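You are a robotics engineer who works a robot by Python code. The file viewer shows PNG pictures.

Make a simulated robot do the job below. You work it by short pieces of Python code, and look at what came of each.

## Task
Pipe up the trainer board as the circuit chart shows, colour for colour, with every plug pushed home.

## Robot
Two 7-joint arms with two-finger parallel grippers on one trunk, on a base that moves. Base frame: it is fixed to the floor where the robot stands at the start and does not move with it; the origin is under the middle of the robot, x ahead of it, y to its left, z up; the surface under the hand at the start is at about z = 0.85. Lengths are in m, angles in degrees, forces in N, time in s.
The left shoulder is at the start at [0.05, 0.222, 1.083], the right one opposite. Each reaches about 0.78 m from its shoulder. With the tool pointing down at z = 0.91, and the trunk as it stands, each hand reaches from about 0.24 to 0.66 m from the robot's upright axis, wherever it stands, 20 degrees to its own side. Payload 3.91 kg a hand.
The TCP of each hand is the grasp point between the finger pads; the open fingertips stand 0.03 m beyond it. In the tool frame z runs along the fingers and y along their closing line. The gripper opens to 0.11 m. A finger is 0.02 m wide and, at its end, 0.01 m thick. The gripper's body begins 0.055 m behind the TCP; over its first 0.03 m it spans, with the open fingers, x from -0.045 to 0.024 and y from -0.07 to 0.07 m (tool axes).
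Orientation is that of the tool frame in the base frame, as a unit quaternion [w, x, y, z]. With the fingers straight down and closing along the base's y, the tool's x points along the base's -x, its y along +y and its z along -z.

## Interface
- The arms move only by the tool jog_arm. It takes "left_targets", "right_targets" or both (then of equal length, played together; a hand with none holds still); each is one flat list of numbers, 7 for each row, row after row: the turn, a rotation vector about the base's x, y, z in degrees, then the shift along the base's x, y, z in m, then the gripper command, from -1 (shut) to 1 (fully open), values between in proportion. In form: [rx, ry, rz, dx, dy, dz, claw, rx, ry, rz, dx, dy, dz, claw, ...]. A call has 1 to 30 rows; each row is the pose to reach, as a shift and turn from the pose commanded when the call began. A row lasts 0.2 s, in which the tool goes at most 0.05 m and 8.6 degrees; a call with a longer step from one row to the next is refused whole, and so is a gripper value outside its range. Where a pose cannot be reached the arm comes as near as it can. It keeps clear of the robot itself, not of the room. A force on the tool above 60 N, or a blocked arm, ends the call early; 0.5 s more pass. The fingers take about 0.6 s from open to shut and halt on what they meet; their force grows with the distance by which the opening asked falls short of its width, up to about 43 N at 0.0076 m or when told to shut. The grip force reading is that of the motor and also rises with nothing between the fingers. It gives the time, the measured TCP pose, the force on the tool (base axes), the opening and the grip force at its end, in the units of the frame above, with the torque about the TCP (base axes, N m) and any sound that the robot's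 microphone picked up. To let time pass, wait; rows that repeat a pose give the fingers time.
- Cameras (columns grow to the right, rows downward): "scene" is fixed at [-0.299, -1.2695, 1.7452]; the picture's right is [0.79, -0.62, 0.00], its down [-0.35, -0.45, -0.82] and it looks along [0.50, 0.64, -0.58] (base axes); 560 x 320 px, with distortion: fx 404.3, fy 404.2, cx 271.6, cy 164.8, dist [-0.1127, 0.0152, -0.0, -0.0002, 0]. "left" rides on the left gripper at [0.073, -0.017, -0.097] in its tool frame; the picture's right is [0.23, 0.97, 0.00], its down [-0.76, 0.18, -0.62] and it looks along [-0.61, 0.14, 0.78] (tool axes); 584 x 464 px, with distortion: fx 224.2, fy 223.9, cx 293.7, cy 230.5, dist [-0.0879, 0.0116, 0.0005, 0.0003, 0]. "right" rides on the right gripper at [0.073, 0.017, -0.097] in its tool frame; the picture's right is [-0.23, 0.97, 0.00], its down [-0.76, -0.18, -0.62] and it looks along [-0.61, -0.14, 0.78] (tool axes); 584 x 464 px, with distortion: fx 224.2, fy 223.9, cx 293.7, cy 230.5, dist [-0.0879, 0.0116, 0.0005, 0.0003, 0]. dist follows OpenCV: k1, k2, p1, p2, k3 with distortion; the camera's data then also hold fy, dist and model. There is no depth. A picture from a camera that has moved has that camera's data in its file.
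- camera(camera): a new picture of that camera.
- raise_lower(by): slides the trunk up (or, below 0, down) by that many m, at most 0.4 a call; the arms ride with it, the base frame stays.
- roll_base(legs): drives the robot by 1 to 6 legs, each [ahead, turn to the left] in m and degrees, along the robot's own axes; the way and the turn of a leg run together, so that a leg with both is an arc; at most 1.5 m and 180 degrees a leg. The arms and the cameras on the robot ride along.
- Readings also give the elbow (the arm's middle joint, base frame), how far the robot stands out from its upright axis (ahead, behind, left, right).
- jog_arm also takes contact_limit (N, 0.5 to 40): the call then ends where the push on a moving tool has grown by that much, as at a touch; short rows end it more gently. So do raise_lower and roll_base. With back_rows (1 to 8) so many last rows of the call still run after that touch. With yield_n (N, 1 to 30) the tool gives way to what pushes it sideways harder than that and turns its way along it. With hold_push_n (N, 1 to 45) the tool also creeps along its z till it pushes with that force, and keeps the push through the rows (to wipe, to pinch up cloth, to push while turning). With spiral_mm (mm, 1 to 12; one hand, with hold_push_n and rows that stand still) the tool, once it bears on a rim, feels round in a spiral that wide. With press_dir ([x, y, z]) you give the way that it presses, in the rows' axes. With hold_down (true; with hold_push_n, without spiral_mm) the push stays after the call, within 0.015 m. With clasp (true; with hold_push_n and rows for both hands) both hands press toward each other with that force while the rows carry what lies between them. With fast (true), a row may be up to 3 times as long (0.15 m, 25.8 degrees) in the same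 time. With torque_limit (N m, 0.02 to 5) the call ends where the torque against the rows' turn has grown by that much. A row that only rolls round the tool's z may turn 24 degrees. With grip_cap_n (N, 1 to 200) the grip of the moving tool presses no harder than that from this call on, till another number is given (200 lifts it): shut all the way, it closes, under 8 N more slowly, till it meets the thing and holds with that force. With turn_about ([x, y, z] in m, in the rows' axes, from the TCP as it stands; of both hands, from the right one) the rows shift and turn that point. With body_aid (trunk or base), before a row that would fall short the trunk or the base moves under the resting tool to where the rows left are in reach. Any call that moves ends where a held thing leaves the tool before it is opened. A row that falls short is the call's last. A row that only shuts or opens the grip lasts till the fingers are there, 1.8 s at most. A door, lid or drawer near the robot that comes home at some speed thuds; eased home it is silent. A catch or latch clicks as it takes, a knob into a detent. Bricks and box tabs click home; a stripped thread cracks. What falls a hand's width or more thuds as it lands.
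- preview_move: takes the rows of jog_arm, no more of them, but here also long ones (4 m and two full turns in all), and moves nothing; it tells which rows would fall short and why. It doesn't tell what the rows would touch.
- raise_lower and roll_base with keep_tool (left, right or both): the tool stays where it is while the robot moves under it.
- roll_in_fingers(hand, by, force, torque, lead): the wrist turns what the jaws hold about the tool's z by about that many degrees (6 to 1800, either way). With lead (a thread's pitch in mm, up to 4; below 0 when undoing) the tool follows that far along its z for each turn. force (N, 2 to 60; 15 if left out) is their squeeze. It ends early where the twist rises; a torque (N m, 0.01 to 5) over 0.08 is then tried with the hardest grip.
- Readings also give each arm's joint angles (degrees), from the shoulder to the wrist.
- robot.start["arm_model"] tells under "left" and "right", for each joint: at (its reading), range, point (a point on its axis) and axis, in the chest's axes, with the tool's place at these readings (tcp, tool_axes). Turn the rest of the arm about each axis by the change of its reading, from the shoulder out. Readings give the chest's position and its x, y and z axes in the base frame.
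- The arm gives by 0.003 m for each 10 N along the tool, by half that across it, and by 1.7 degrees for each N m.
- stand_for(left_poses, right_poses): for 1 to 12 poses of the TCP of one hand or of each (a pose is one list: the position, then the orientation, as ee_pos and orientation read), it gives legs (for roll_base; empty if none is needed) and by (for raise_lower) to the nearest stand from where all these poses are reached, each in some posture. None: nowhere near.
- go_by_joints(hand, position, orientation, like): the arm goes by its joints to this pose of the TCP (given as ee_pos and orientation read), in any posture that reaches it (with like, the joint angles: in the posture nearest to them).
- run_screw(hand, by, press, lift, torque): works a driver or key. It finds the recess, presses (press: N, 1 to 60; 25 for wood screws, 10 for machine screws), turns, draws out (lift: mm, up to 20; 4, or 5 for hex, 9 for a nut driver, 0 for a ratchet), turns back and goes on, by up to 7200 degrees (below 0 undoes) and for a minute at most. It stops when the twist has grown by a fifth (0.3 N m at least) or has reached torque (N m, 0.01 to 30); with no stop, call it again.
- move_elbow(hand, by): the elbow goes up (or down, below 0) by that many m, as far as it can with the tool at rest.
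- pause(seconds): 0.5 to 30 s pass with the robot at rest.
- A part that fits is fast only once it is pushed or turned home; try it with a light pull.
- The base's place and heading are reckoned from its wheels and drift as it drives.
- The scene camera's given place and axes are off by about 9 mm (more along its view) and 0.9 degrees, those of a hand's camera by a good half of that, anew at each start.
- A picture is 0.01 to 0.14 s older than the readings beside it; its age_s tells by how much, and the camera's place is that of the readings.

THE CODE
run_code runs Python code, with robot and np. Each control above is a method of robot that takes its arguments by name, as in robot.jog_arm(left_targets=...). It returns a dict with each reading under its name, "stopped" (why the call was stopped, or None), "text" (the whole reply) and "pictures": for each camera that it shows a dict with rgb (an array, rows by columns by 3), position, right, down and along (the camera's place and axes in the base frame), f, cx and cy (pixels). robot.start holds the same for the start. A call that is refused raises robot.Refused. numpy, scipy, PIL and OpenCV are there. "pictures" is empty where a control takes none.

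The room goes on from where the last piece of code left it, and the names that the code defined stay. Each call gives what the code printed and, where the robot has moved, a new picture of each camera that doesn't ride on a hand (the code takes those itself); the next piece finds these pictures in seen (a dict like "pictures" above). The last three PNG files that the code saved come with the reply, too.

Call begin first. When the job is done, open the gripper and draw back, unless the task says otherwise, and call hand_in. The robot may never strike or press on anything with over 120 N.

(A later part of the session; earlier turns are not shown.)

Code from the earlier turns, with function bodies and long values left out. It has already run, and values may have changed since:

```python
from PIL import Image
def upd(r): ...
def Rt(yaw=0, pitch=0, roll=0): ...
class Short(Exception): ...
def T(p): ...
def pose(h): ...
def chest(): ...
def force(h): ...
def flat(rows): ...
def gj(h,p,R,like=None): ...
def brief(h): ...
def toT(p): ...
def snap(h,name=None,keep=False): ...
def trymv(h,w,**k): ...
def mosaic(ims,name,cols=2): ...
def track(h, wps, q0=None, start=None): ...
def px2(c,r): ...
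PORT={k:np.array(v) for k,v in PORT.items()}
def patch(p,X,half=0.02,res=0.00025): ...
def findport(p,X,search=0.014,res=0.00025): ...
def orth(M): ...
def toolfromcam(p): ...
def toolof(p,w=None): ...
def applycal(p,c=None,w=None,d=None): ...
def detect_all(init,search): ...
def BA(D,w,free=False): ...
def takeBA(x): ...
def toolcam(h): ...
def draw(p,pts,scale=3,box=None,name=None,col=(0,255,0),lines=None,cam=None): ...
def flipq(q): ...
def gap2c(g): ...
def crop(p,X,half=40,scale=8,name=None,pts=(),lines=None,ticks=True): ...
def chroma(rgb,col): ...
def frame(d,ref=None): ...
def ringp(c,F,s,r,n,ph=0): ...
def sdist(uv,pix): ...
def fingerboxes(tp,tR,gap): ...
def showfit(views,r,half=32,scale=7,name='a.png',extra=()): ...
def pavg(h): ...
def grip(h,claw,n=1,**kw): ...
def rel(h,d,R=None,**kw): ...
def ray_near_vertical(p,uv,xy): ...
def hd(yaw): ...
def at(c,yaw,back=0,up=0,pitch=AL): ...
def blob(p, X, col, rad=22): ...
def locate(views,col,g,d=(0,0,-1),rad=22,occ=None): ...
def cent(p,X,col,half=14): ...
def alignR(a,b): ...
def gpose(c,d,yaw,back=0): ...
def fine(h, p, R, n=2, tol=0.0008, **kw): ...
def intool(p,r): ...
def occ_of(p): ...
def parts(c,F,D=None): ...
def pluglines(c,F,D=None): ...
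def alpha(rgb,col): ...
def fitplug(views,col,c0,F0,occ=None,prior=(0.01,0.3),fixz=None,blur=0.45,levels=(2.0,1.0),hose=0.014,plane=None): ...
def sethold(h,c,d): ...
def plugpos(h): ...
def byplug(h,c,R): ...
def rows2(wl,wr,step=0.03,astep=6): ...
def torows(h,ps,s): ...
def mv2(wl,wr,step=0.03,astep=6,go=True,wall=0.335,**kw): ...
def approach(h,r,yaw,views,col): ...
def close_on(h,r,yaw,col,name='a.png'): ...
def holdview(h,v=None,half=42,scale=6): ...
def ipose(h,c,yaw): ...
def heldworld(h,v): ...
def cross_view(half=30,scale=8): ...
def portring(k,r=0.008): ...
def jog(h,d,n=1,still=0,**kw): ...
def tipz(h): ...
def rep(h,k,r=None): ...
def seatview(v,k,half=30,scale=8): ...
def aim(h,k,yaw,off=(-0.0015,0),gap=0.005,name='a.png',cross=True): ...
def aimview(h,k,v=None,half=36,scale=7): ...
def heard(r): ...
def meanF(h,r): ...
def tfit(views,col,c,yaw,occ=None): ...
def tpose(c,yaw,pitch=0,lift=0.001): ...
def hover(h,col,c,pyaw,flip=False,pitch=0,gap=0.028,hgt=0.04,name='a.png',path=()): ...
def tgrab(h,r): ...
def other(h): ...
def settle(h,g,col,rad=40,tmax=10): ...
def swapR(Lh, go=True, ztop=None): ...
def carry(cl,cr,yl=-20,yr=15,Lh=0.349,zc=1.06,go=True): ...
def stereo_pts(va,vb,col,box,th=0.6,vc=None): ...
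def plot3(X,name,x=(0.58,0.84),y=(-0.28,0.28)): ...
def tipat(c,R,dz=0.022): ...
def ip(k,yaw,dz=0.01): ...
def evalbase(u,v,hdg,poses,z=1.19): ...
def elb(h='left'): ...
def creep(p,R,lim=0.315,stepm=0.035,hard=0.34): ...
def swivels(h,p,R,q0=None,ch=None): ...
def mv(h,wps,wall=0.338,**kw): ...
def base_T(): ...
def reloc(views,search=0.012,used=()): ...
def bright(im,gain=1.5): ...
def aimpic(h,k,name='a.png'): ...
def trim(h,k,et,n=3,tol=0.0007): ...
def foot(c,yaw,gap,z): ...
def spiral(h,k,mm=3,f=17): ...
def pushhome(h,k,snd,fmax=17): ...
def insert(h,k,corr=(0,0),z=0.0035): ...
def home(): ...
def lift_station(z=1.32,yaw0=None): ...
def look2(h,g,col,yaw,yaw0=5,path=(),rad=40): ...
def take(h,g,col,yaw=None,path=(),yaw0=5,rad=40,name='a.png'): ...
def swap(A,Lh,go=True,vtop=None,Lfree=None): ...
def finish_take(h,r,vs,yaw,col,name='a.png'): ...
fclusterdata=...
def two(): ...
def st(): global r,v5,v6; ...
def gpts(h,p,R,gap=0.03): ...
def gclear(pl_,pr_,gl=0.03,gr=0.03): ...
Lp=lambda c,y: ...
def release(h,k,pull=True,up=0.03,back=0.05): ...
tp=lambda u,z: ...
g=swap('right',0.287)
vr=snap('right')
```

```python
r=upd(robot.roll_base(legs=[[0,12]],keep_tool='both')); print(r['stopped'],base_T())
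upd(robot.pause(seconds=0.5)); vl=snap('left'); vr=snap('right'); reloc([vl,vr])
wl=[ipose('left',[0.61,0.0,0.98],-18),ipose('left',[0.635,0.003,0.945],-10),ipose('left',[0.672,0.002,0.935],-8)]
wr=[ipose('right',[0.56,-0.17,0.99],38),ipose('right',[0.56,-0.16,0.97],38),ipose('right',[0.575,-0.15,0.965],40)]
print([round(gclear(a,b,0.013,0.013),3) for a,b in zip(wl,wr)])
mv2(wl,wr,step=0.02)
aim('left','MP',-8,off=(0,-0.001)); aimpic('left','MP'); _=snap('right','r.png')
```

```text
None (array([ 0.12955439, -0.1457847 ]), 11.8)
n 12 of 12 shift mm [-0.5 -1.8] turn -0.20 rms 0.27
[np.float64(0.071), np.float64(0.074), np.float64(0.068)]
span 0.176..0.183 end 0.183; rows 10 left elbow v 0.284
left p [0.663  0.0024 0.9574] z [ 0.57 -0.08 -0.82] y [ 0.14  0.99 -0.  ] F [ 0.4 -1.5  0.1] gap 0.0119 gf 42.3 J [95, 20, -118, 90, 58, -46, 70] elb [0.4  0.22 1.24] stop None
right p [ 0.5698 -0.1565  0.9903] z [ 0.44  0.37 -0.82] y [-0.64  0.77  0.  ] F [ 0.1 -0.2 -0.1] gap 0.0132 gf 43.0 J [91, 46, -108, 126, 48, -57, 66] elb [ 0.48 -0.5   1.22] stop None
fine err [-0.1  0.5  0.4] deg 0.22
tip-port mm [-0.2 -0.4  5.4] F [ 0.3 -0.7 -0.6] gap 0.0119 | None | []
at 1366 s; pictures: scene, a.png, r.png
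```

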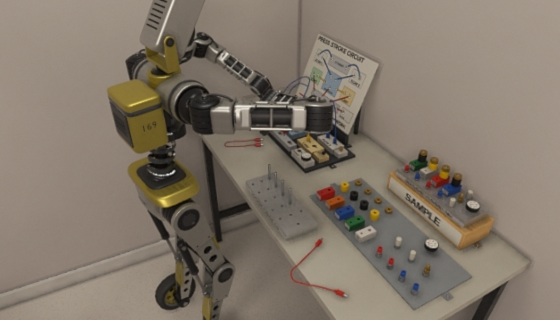

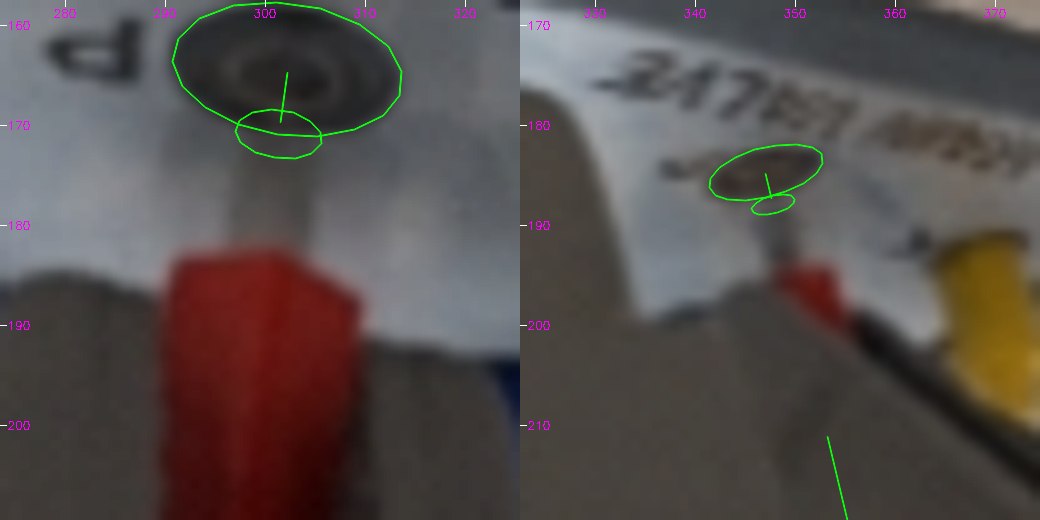

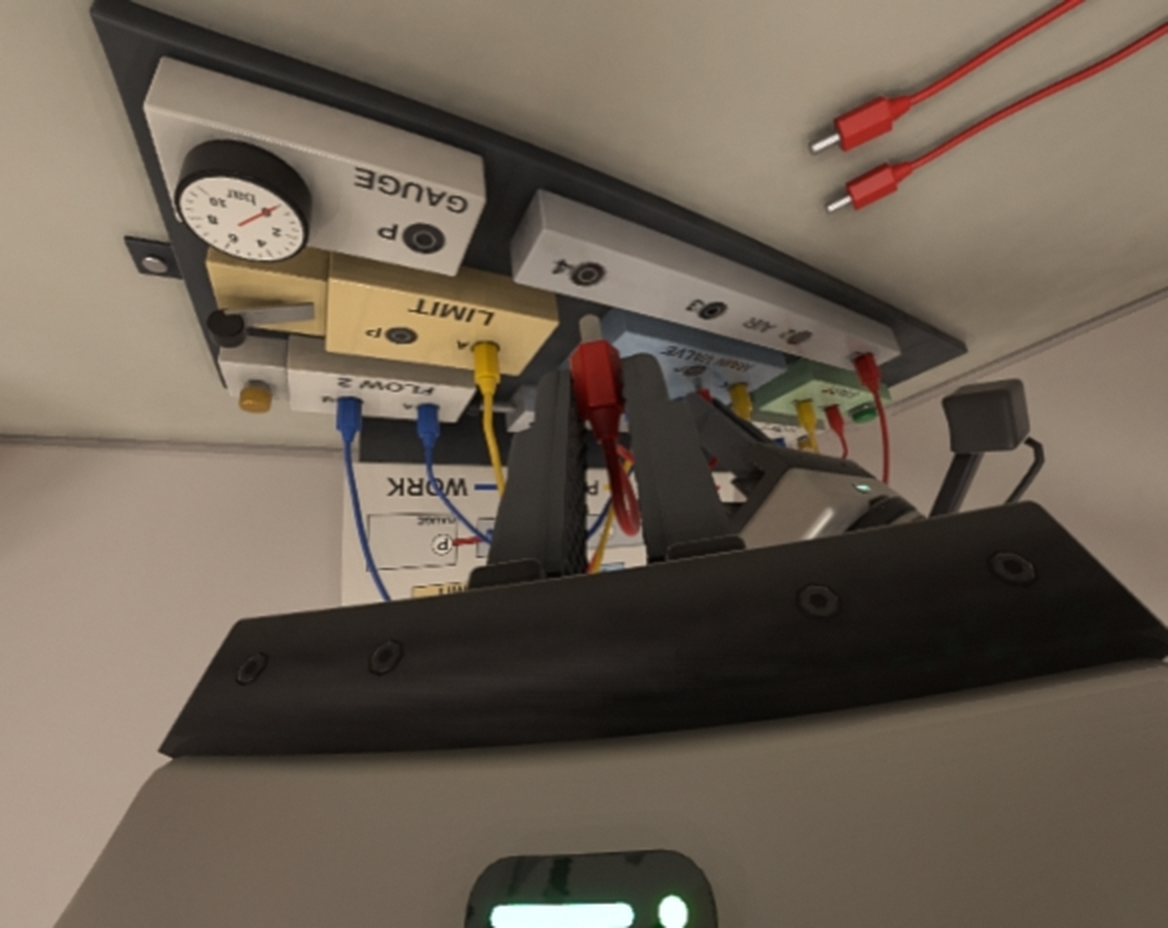

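```python
ok=insert('left','MP',corr=(0.0006,0.0))
if ok:
    im=release('left','MP',up=0.02,back=0.06); Image.fromarray(im).save('a.png')
vl=snap('left','l.png'); vr=snap('right','r.png')
```

```text
trim e [ 0.9 -0.2  4.4] target [ 0.4 -0.5  3.5]
first [-1.3 -0.2 -4.1] touch
MP ok ['heard: snap'] e [ -1.3  -0.3 -11.4] F [-5.7 -0.  18.4] -5.3:2 -6.4:5 -8.1:10 -10.5:8 -11.2:12 -11.4:16 -11.4:18
pull -2.2 N: depth -11.4 -> -11.3; F now [-1.2 -1.7  4.1]
at 1382 s; pictures: scene, a.png, l.png, r.png
```

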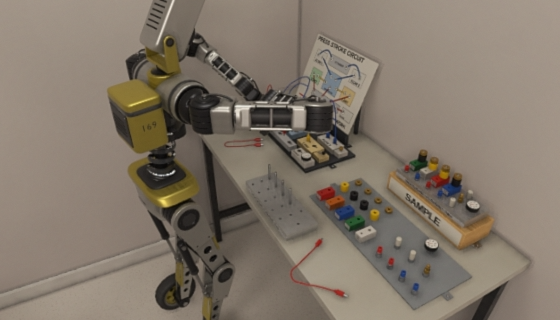

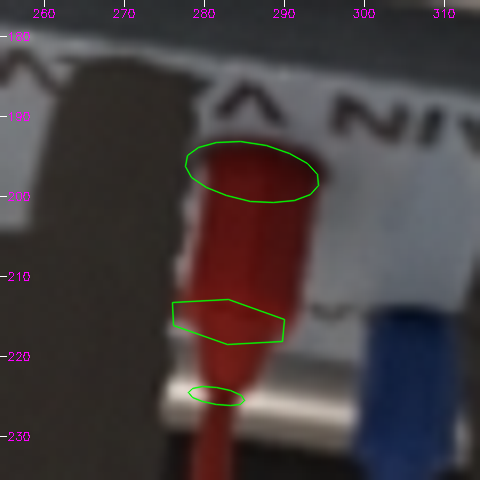

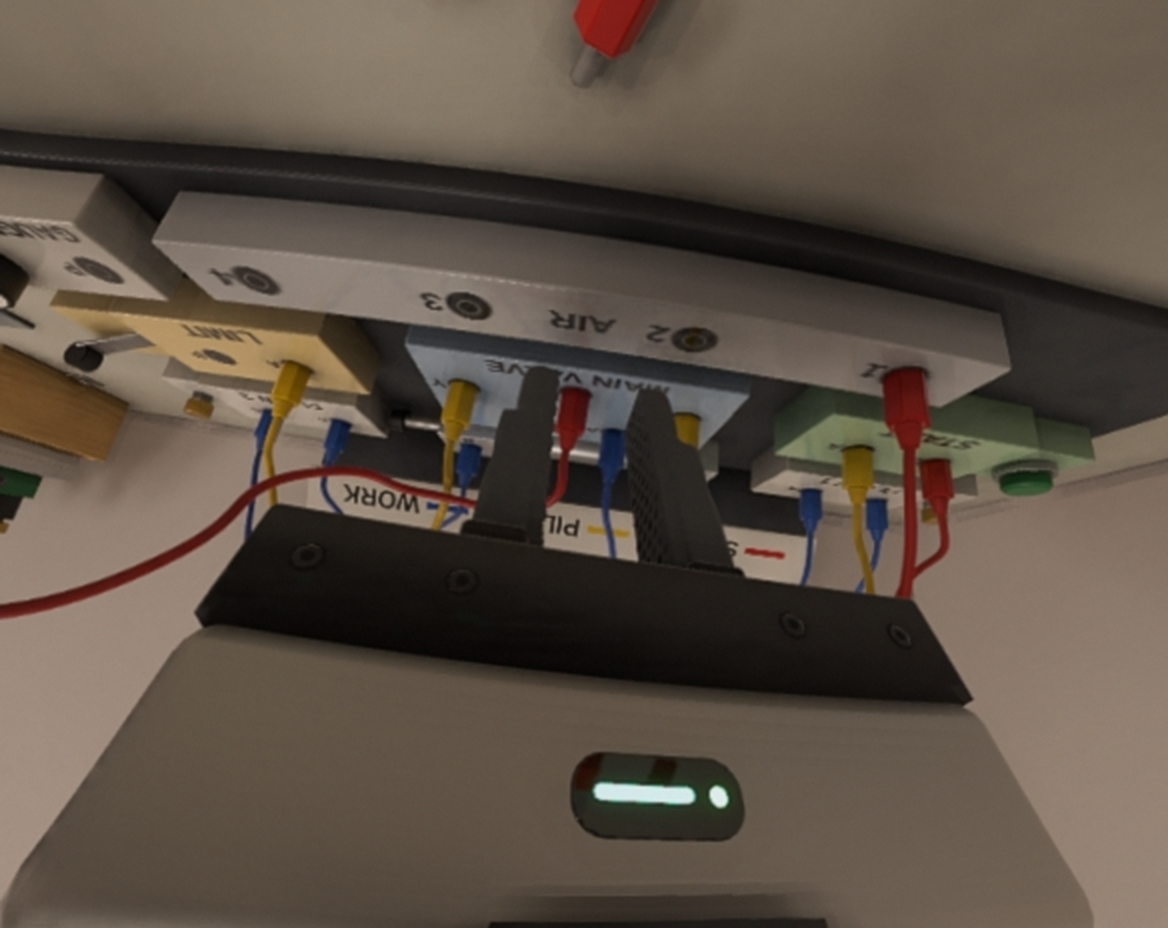

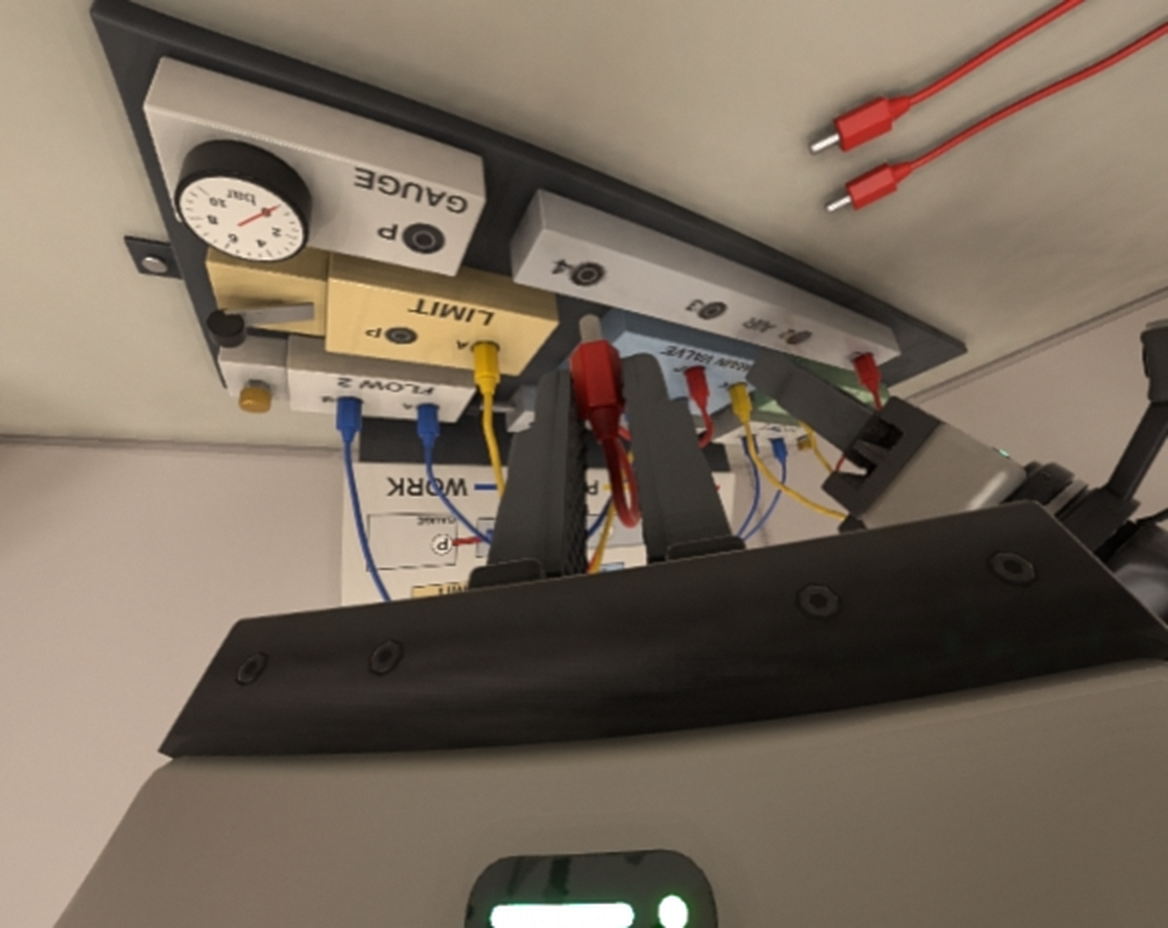

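```python
wl=[([0.575,0.015,0.98],Rt(-10,33)),([0.575,0.03,1.09],Rt(-20,28)),([0.645,0.13,1.13],Rt(-40,28)),([0.665,0.18,1.13],Rt(-50,28))]
wr=[ipose('right',[0.585,-0.09,1.02],35),ipose('right',[0.605,-0.02,1.045],30),ipose('right',[0.62,0.03,1.0],25),ipose('right',[0.62,0.04,0.935],22)]
print(max(x[1][3:,1].max() for x in track('left',wl)), [round(gclear(wl[-1],b),3) for b in wr])
mv('left',wl[:2],step=0.02,contact_limit=3); mv('left',wl[2:],step=0.025)
mv('right',wr,step=0.015,contact_limit=3)
aim('right','A2',22,off=(0.0005,-0.001)); aimpic('right','A2'); _=snap('left','l.png')
```

```text
0.3102083175555509 [np.float64(0.196), np.float64(0.117), np.float64(0.087), np.float64(0.102)]
left p [0.5768 0.0285 1.0914] z [ 0.44 -0.16 -0.88] y [0.34 0.94 0.  ] F [ 0.6 -0.7  0.1] gap 0.0259 gf 0.1 J [114, 37, -111, 112, 85, -57, 46] elb [0.33 0.29 1.32] stop None
left p [0.6662 0.1801 1.1306] z [ 0.3  -0.37 -0.88] y [ 0.77  0.64 -0.01] F [-0.2 -0.6  1.1] gap 0.0259 gf 0.1 J [103, 40, -98, 67, 116, -72, -37] elb [0.33 0.3  1.27] stop None
right p [0.6133 0.037  0.9577] z [ 0.53  0.21 -0.82] y [-0.38  0.93 -0.  ] F [ 0.5 -0.2  0.2] gap 0.0132 gf 43.0 J [86, 1, -106, 82, 52, -66, 84] elb [ 0.51 -0.28  1.2 ] stop None
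fine err [ 0.4 -0.1  0.2] deg 0.20
tip-port mm [ 1.2 -0.9  5.1] F [ 0.5 -0.7  0. ] gap 0.0132 | None | []
at 1405 s; pictures: scene, a.png, l.png
```

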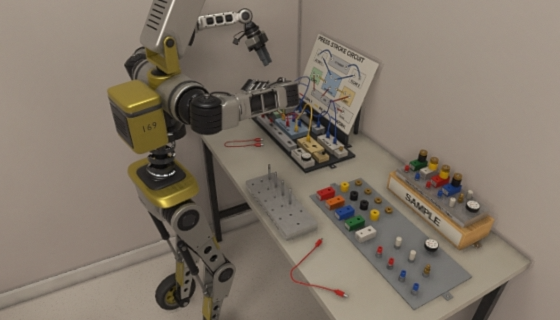

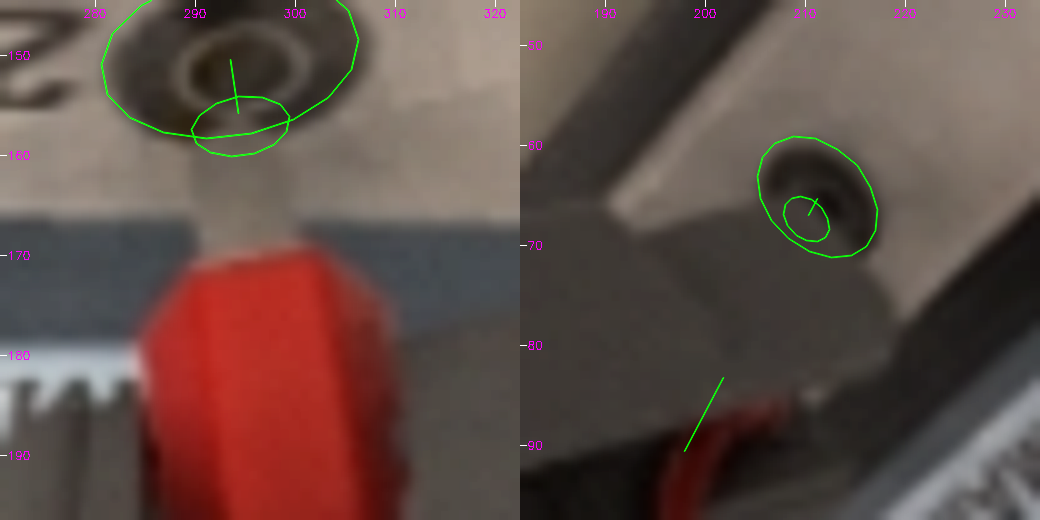

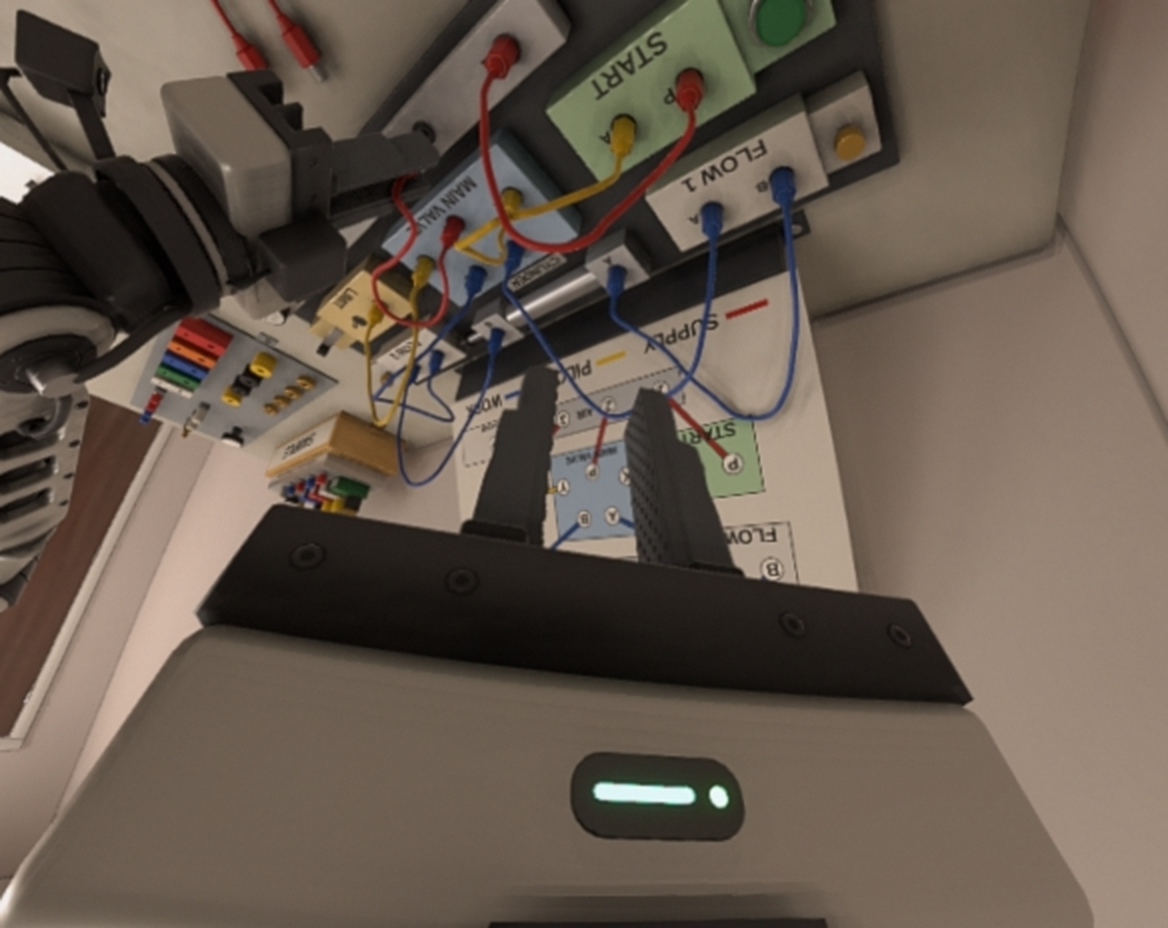

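```python
ok=insert('right','A2',corr=(0.0,0.001))
if ok:
    im=release('right','A2',up=0.02,back=0.06); Image.fromarray(im).save('a.png')
vl=snap('left','l.png'); vr=snap('right','r.png')
```

```text
trim e [-0.2  0.7  3.7] target [ 0.8 -0.   3.5]
first [ 0.6 -0.6 -1.8] touch
['the right tool went since the first touch: [-0.0006, -0.0005, -0.008]', 'heard: snap', 'stopped in row 3 (right hand): it sank and bears again, or is held from two sides; the commanded pose is now the measured one']
tip-port mm [  0.5  -0.6 -12.5] F [-0.1 -3.7  2. ] gap 0.0132 | stopped in row 3 (right hand): it sank and bears again, or is held from two sides; the commanded pose is now the measured one | ['heard: snap']
A2 ok ['heard: snap'] e [  0.7  -0.1 -11.9] F [-1.  -5.4 20.4] -11.6:8 -12.0:12 -11.8:16 -11.9:20
pull -2.2 N: depth -11.9 -> -12.3; F now [-0.7 -4.6  5.9]
at 1423 s; pictures: scene, a.png, l.png, r.png
```

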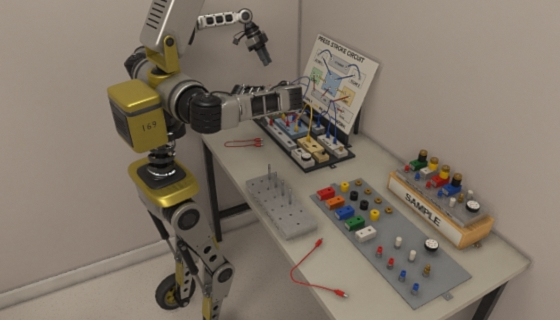

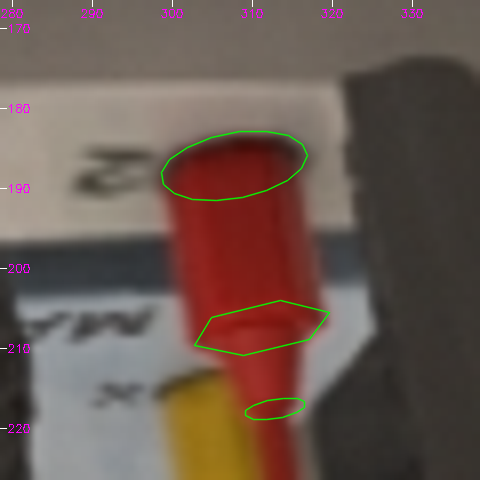

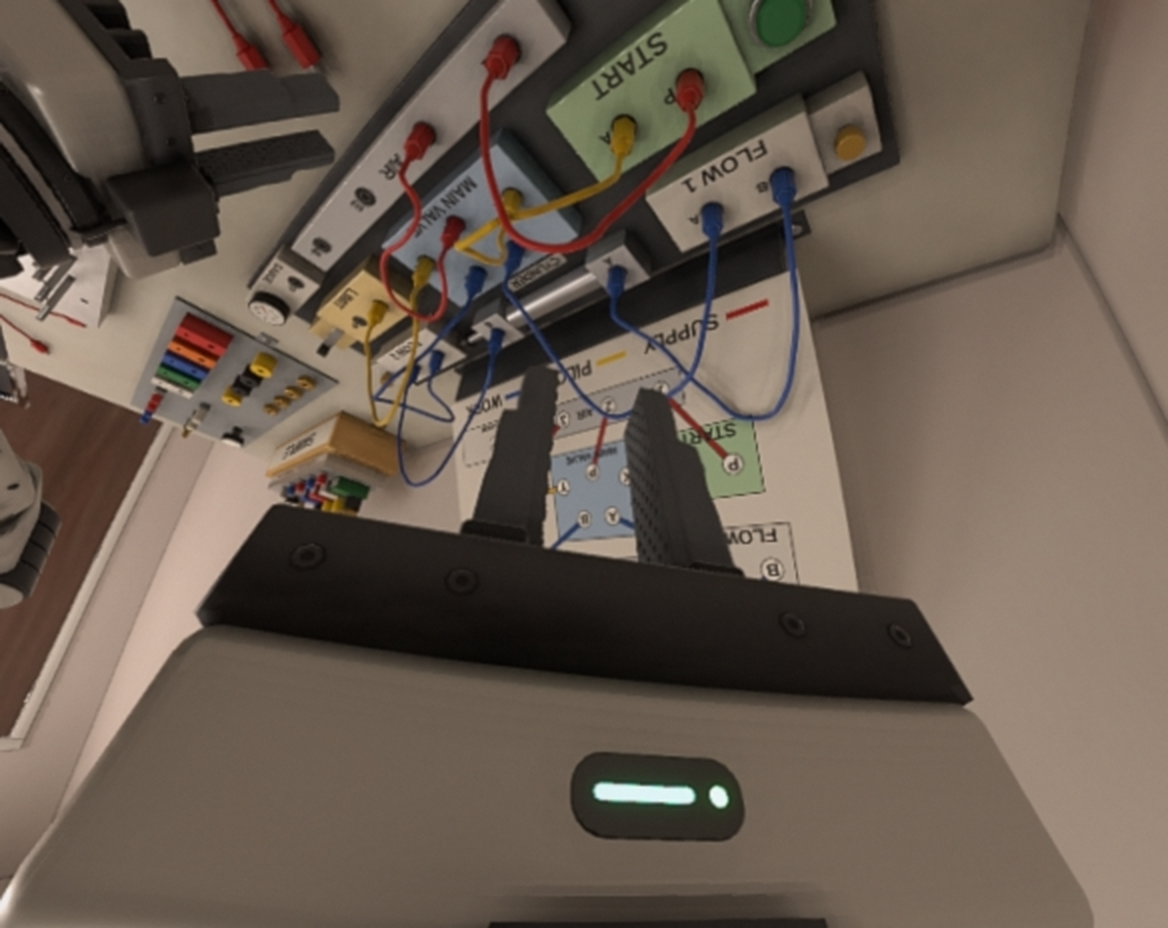

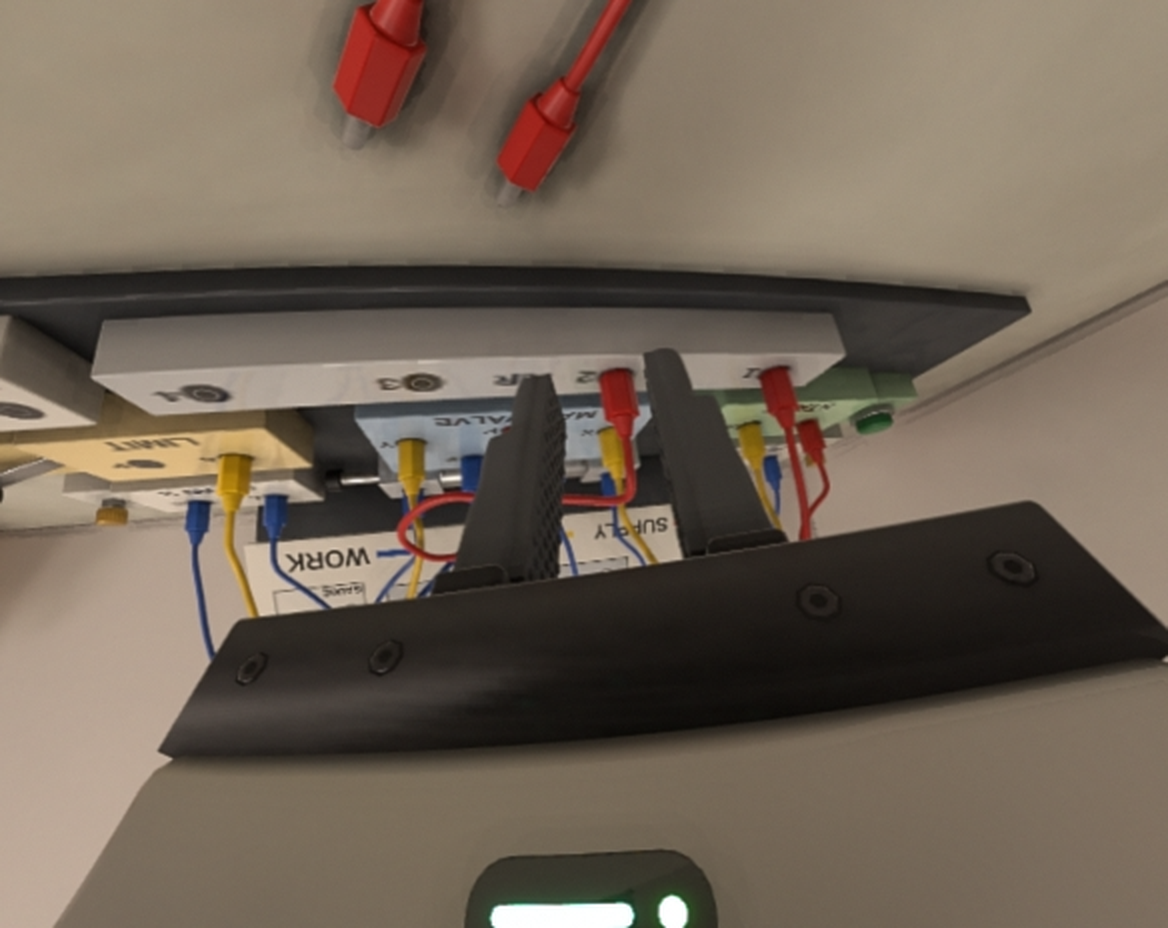

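```python
mv('right',[([0.53,-0.01,0.97],Rt(20,28)),([0.55,-0.05,1.05],Rt(10,15))],step=0.02,contact_limit=4)
upd(robot.pause(seconds=0.5)); vr=snap('right','r.png'); vl=snap('left')
X=stereo_pts(vr,vl,'r',[(0.58,0.72),(-0.12,0.06),(0.89,1.03)],th=0.5)
plot3(X,'b.png',x=(0.57,0.75),y=(-0.22,0.15))
for v_ in np.arange(-0.1,0.05,0.01):
    s=X[(abs(X[:,1]-v_)<0.002)]
    if len(s):
        lab=fclusterdata(s,0.006,'distance') if len(s)>1 else np.array([1])
        print('%.2f'%v_,[(np.round(s[lab==l].mean(0)[[0,2]],3).tolist(),int((lab==l).sum())) for l in set(lab)])
r=hover('right','r',(0.52,-0.035),-25,gap=0.025)
```

```text
right p [ 0.5483 -0.0472  1.0504] z [ 0.26  0.06 -0.97] y [-0.18  0.98  0.01] F [-0.   0.6 -0.1] gap 0.0259 gf 0.1 J [94, 14, -91, 100, 79, -89, 88] elb [ 0.52 -0.35  1.23] stop None
-0.06 [([0.715, 0.904], 19)]
-0.05 [([0.659, 0.93], 13), ([0.7, 0.937], 92), ([0.7, 0.89], 1)]
-0.04 [([0.651, 0.926], 7), ([0.698, 0.948], 23)]
-0.03 [([0.648, 0.925], 9), ([0.683, 0.959], 21), ([0.701, 0.947], 15)]
-0.02 [([0.698, 0.945], 10), ([0.683, 0.89], 4), ([0.65, 0.922], 1)]
-0.01 [([0.681, 0.895], 24), ([0.692, 0.943], 4)]
0.02 [([0.643, 0.934], 6)]
0.03 [([0.638, 0.936], 8), ([0.662, 0.916], 1)]
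0.04 [([0.619, 0.908], 179), ([0.688, 0.89], 1)]
0.05 [([0.648, 1.023], 3), ([0.62, 0.896], 24), ([0.681, 0.892], 24)]
right p [ 0.5195 -0.0333  0.9218] z [-0.   -0.01 -1.  ] y [ 0.42  0.91 -0.01] F [-0.6 -0.3 -0.8] gap 0.0254 gf 0.0 J [78, 8, -95, 88, 78, -84, 117] elb [ 0.51 -0.32  1.15] stop None
table plug [ 0.5193 -0.0341  0.8567] yaw -28.3 err 0.062
at 1432 s; pictures: scene, r.png, b.png, a.png
```

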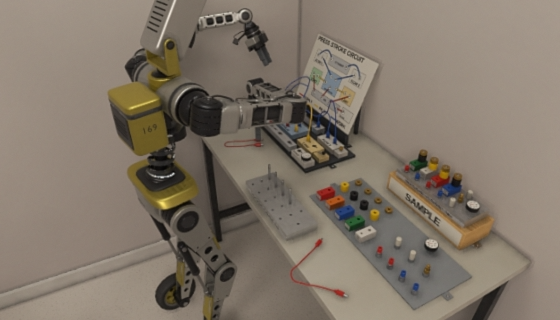

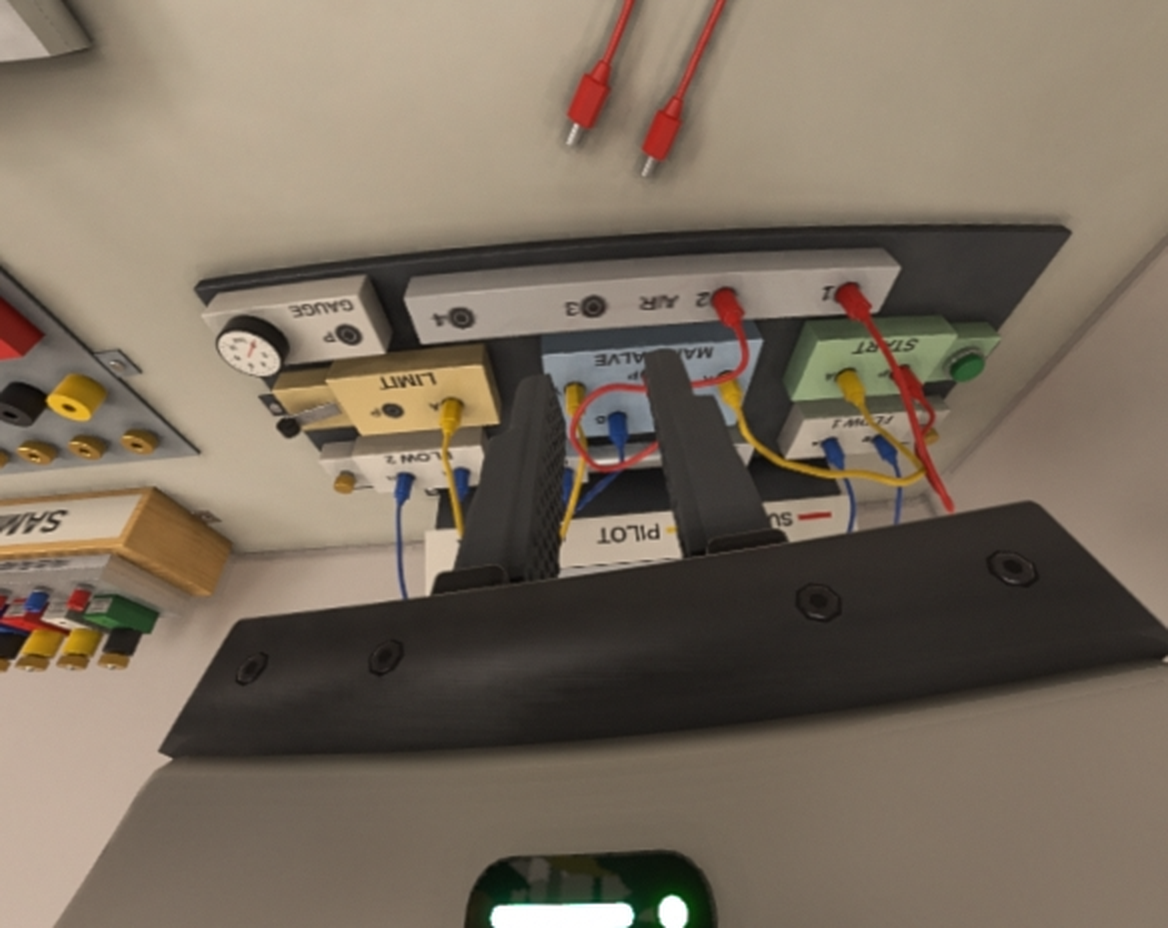

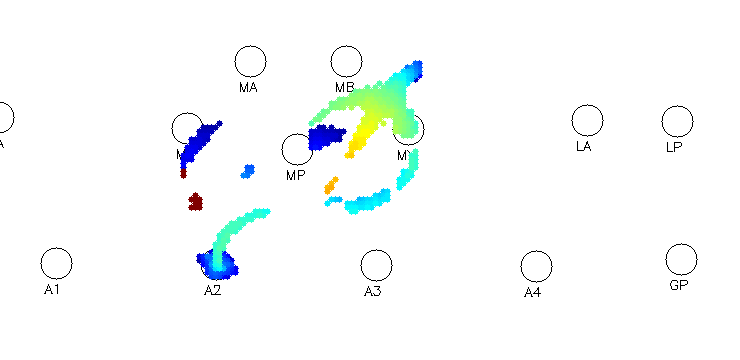

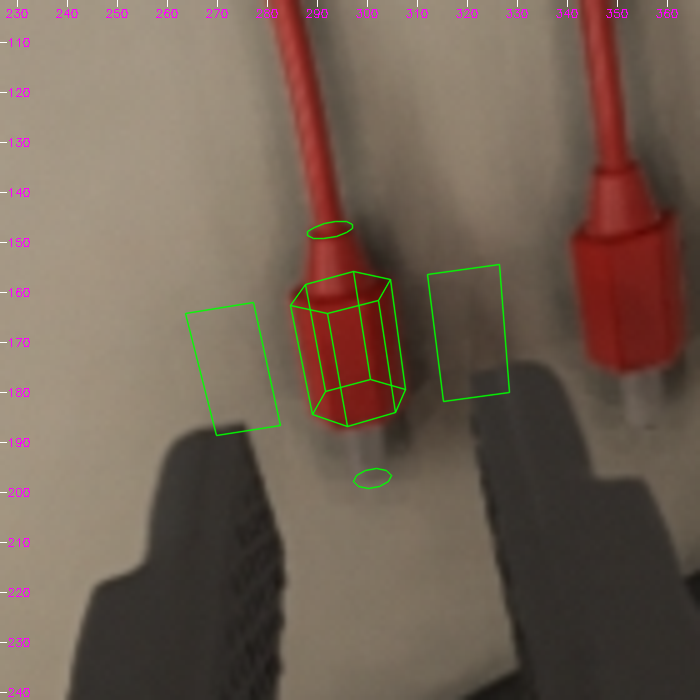

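```python
ok=tgrab('right',r); print(ok)
if ok:
    lift_station()
    mv('left',[([0.65,0.13,1.125],Rt(-42,28)),([0.615,0.05,1.11],Rt(-35,28))],step=0.025)
    (u,v),hg=base_T()
    r=upd(robot.roll_base(legs=[[0,-hg]],keep_tool='both')); print(r['stopped'],base_T()); brief('left')
    upd(robot.pause(seconds=0.5)); vl=snap('left','l.png')
```

```text
fine err [-0.2 -1.7 -1.1] deg 0.49
down [ 0.5 -1.4  0.3] False
right p [ 0.5206 -0.0346  0.8813] z [ 0.    0.01 -1.  ] y [0.47 0.88 0.01] F [-0.4 -0.1 -0.2] gap 0.0133 gf 43.2 J [73, 8, -96, 86, 74, -80, 119] elb [ 0.51 -0.32  1.13] stop None
hold right [0.0004 0.     0.0249] alpha -90.2
True
right p [ 0.5673 -0.1517  1.3299] z [ 0.84  0.39 -0.37] y [-0.42  0.91  0.  ] F [ 0.5  0.2 -0.4] gap 0.0133 gf 43.0 J [122, 44, -79, 128, 63, -82, 76] elb [ 0.45 -0.5   1.33] stop None
left p [0.614  0.0513 1.1083] z [ 0.39 -0.27 -0.88] y [ 0.57  0.82 -0.  ] F [ 0.4  0.7 -0.2] gap 0.0259 gf 0.1 J [112, 38, -108, 98, 101, -56, 12] elb [0.32 0.29 1.3 ] stop None
None (array([ 0.12624485, -0.14770744]), -0.29999999999999893)
left p [0.6143 0.0503 1.107 ] z [ 0.38 -0.27 -0.88] y [0.58 0.82 0.  ] F [-0.7  0.1 -0.3] gap 0.0259 gf 0.1 J [116, 56, -111, 110, 95, -59, 18] elb [0.34 0.32 1.29] stop None
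at 1447 s; pictures: scene, l.png
```

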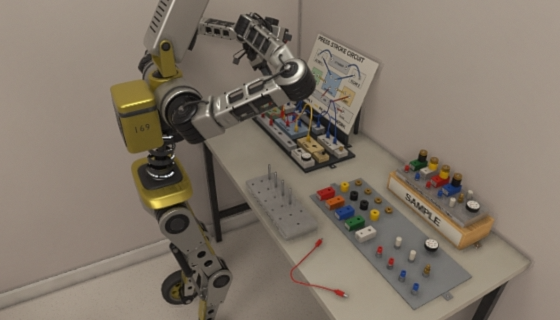

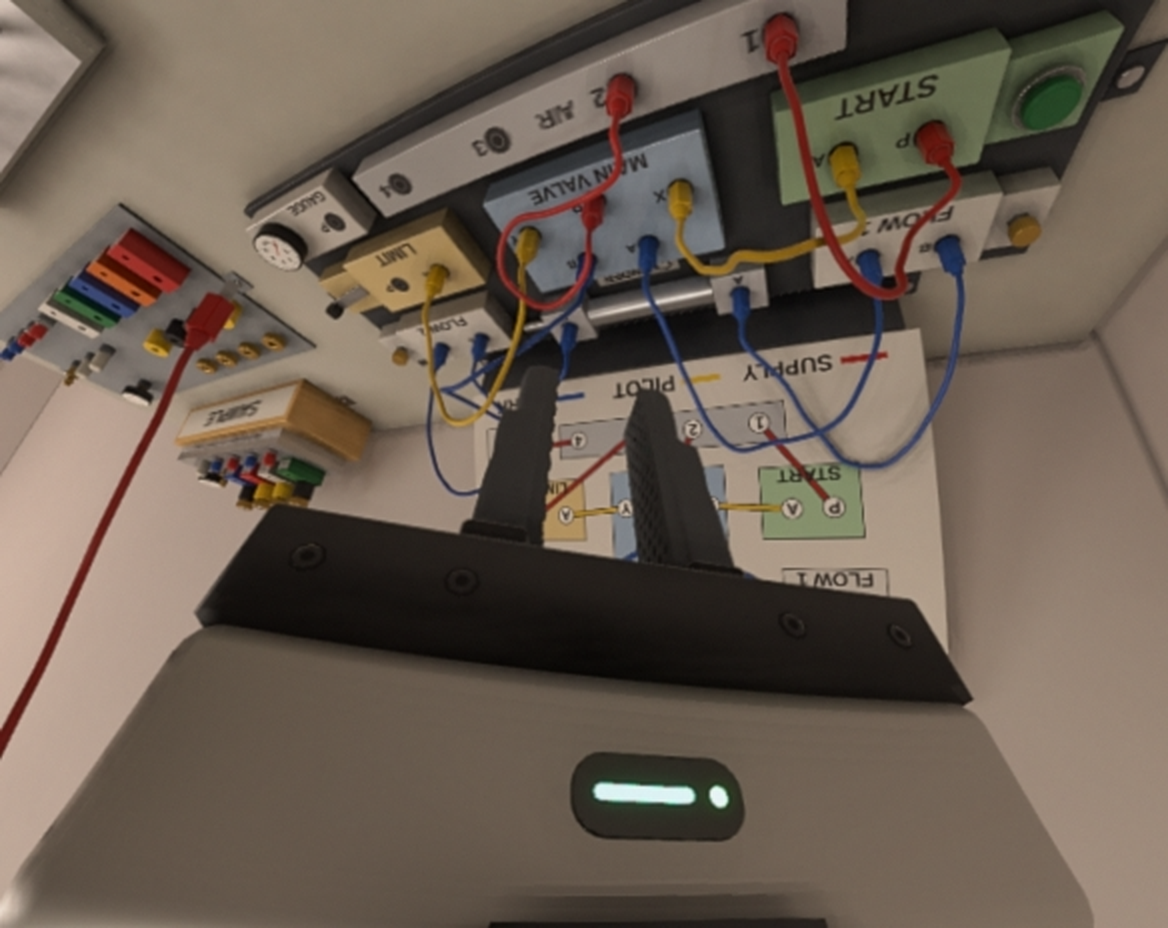

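```python
take('left',plugpos('right')+[-0.008,-0.004,-0.285],'r')
print(plugpos('right')-plugpos('left'))
g=swap('right',0.287); print(g)
upd(robot.pause(seconds=1.0)); vr=snap('right'); _=draw(vr,[g],1.5,name='b.png')
```

```text
settled after 3 px 288 222 s 0.76
plug [ 0.5723 -0.1411  1.0345] d [ 0.011  0.108 -0.994] tilt 6.3 err 0.100
guess off [-8.  5. -1.]
fine err [-1.4  0.8  0.1] deg 0.28
moved [-0.6 -0.  -0.1] d [ 0.005  0.108 -0.994] err 0.098 in tool [[0.0041, 0.0005, 0.026], [0.5775, -0.008, 0.8163]]
fine err [ 0.4 -0.5 -0.3] deg 0.48
left p [ 0.568  -0.1338  1.0594] z [ 0.22 -0.44 -0.87] y [0.93 0.36 0.05] F [-0.1 -0.  -0.1] gap 0.0117 gf 42.6 J [111, 30, -112, 110, 97, -45, 8] elb [0.43 0.21 1.3 ] stop None
hold left [0.0053 0.     0.025 ] alpha 34.9
[ 0.01685735 -0.00167625  0.28559732]
span 0.190..0.268 end 0.210; rows 23 left elbow v 0.251
left p [ 0.578  -0.0665  1.2332] z [ 0.06 -0.37 -0.93] y [ 0.98  0.18 -0.01] F [ 0.3 -0.4 -0.2] gap 0.0117 gf 42.9 J [123, 35, -98, 91, 126, -80, -23] elb [0.4  0.23 1.35] stop None
right p [ 0.5799 -0.2088  1.0728] z [-0.02  0.09 -1.  ] y [ 0.98  0.17 -0.  ] F [-0.5  0.3  0.5] gap 0.0133 gf 42.4 J [104, 26, -100, 93, 105, -82, 145] elb [ 0.45 -0.48  1.28] stop None
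right p [ 0.5799 -0.2087  1.0726] z [-0.02  0.09 -1.  ] y [ 0.98  0.17 -0.  ] F [-0.3  0.3  0.1] gap 0.0403 gf 0.0 J [104, 26, -100, 93, 105, -82, 145] elb [ 0.45 -0.48  1.28] stop None
[ 0.59388499 -0.11583611  1.00798203]
at 1470 s; pictures: scene, a.png, b.png
```

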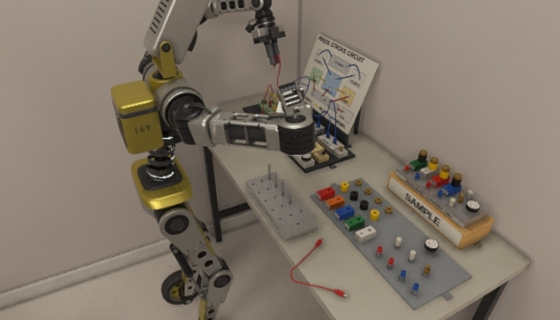

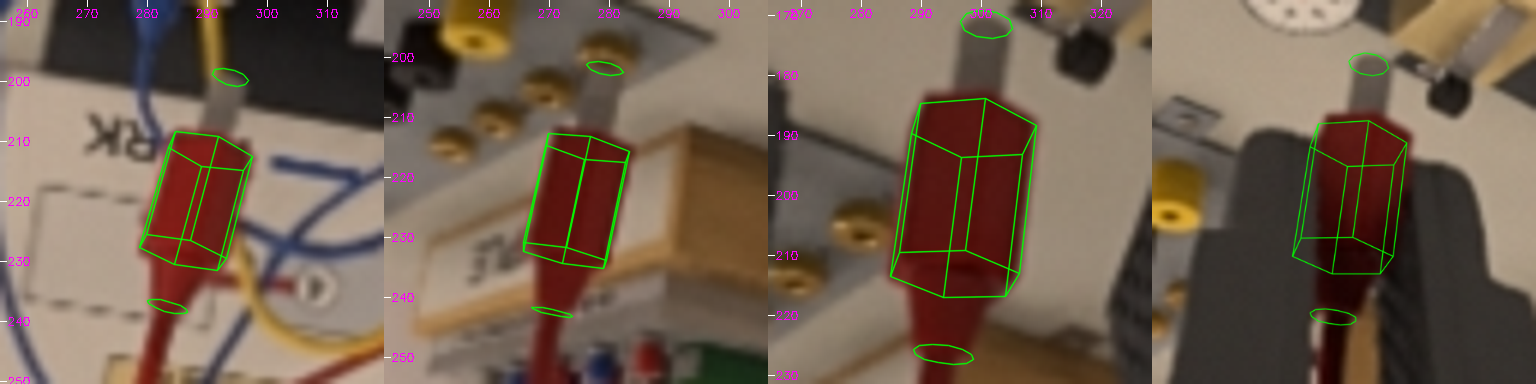

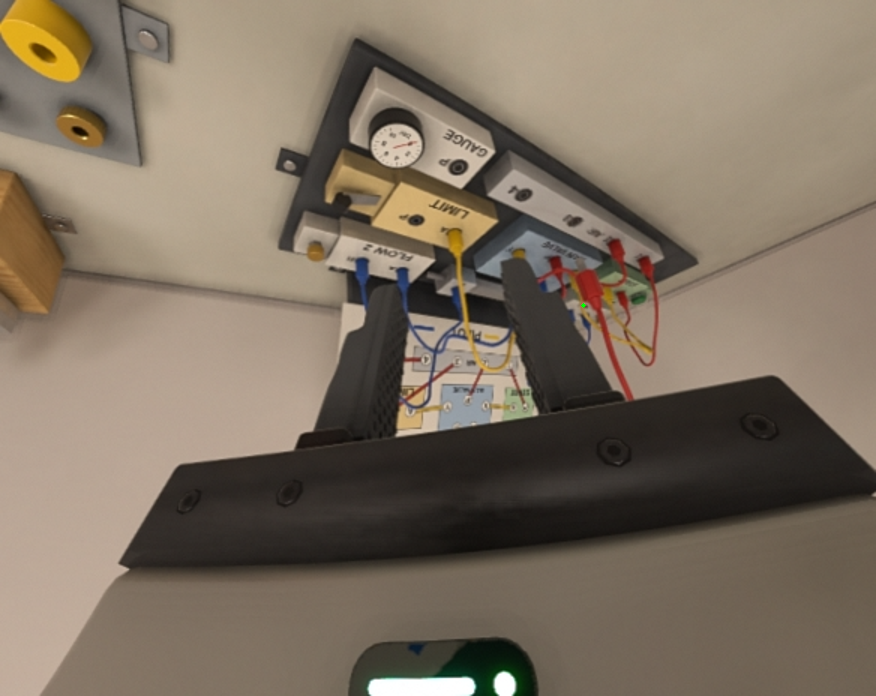

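```python
rel('left',[0,0,0.04],step=0.01)
g2=plugpos('left')+[0.002,-0.052,-0.21]
take('right',g2,'r',yaw=62,rad=22)
print(plugpos('right')-plugpos('left'))
```

```text
left p [ 0.5798 -0.066   1.2738] z [ 0.06 -0.37 -0.93] y [ 0.98  0.18 -0.01] F [-0.8 -0.5 -0.3] gap 0.0117 gf 43.2 J [125, 33, -96, 85, 128, -85, -24] elb [0.39 0.22 1.36] stop None
settled after 3 px 312 224 s 0.76
plug [ 0.5833 -0.1215  1.0379] d [ 0.013 -0.086 -0.996] tilt 5.0 err 0.099
guess off [ 1.  1. -1.]
fine err [-1.   0.2  0.2] deg 0.44
moved [-0.9 -0.1 -0.1] d [ 0.016 -0.087 -0.996] err 0.147 in tool [[0.0053, -0.0005, 0.0258], [0.5782, -0.0089, 0.8158]]
right p [ 0.5772 -0.1294  1.0621] z [ 0.28  0.44 -0.85] y [-0.88  0.47 -0.05] F [0.  0.3 0.6] gap 0.0133 gf 42.4 J [101, 27, -100, 107, 84, -53, 21] elb [ 0.45 -0.49  1.26] stop None
hold right [0.0053 0.     0.0258] alpha 35.3
[ 0.00153308 -0.05186106 -0.21121049]
at 1481 s; pictures: scene, a.png
```

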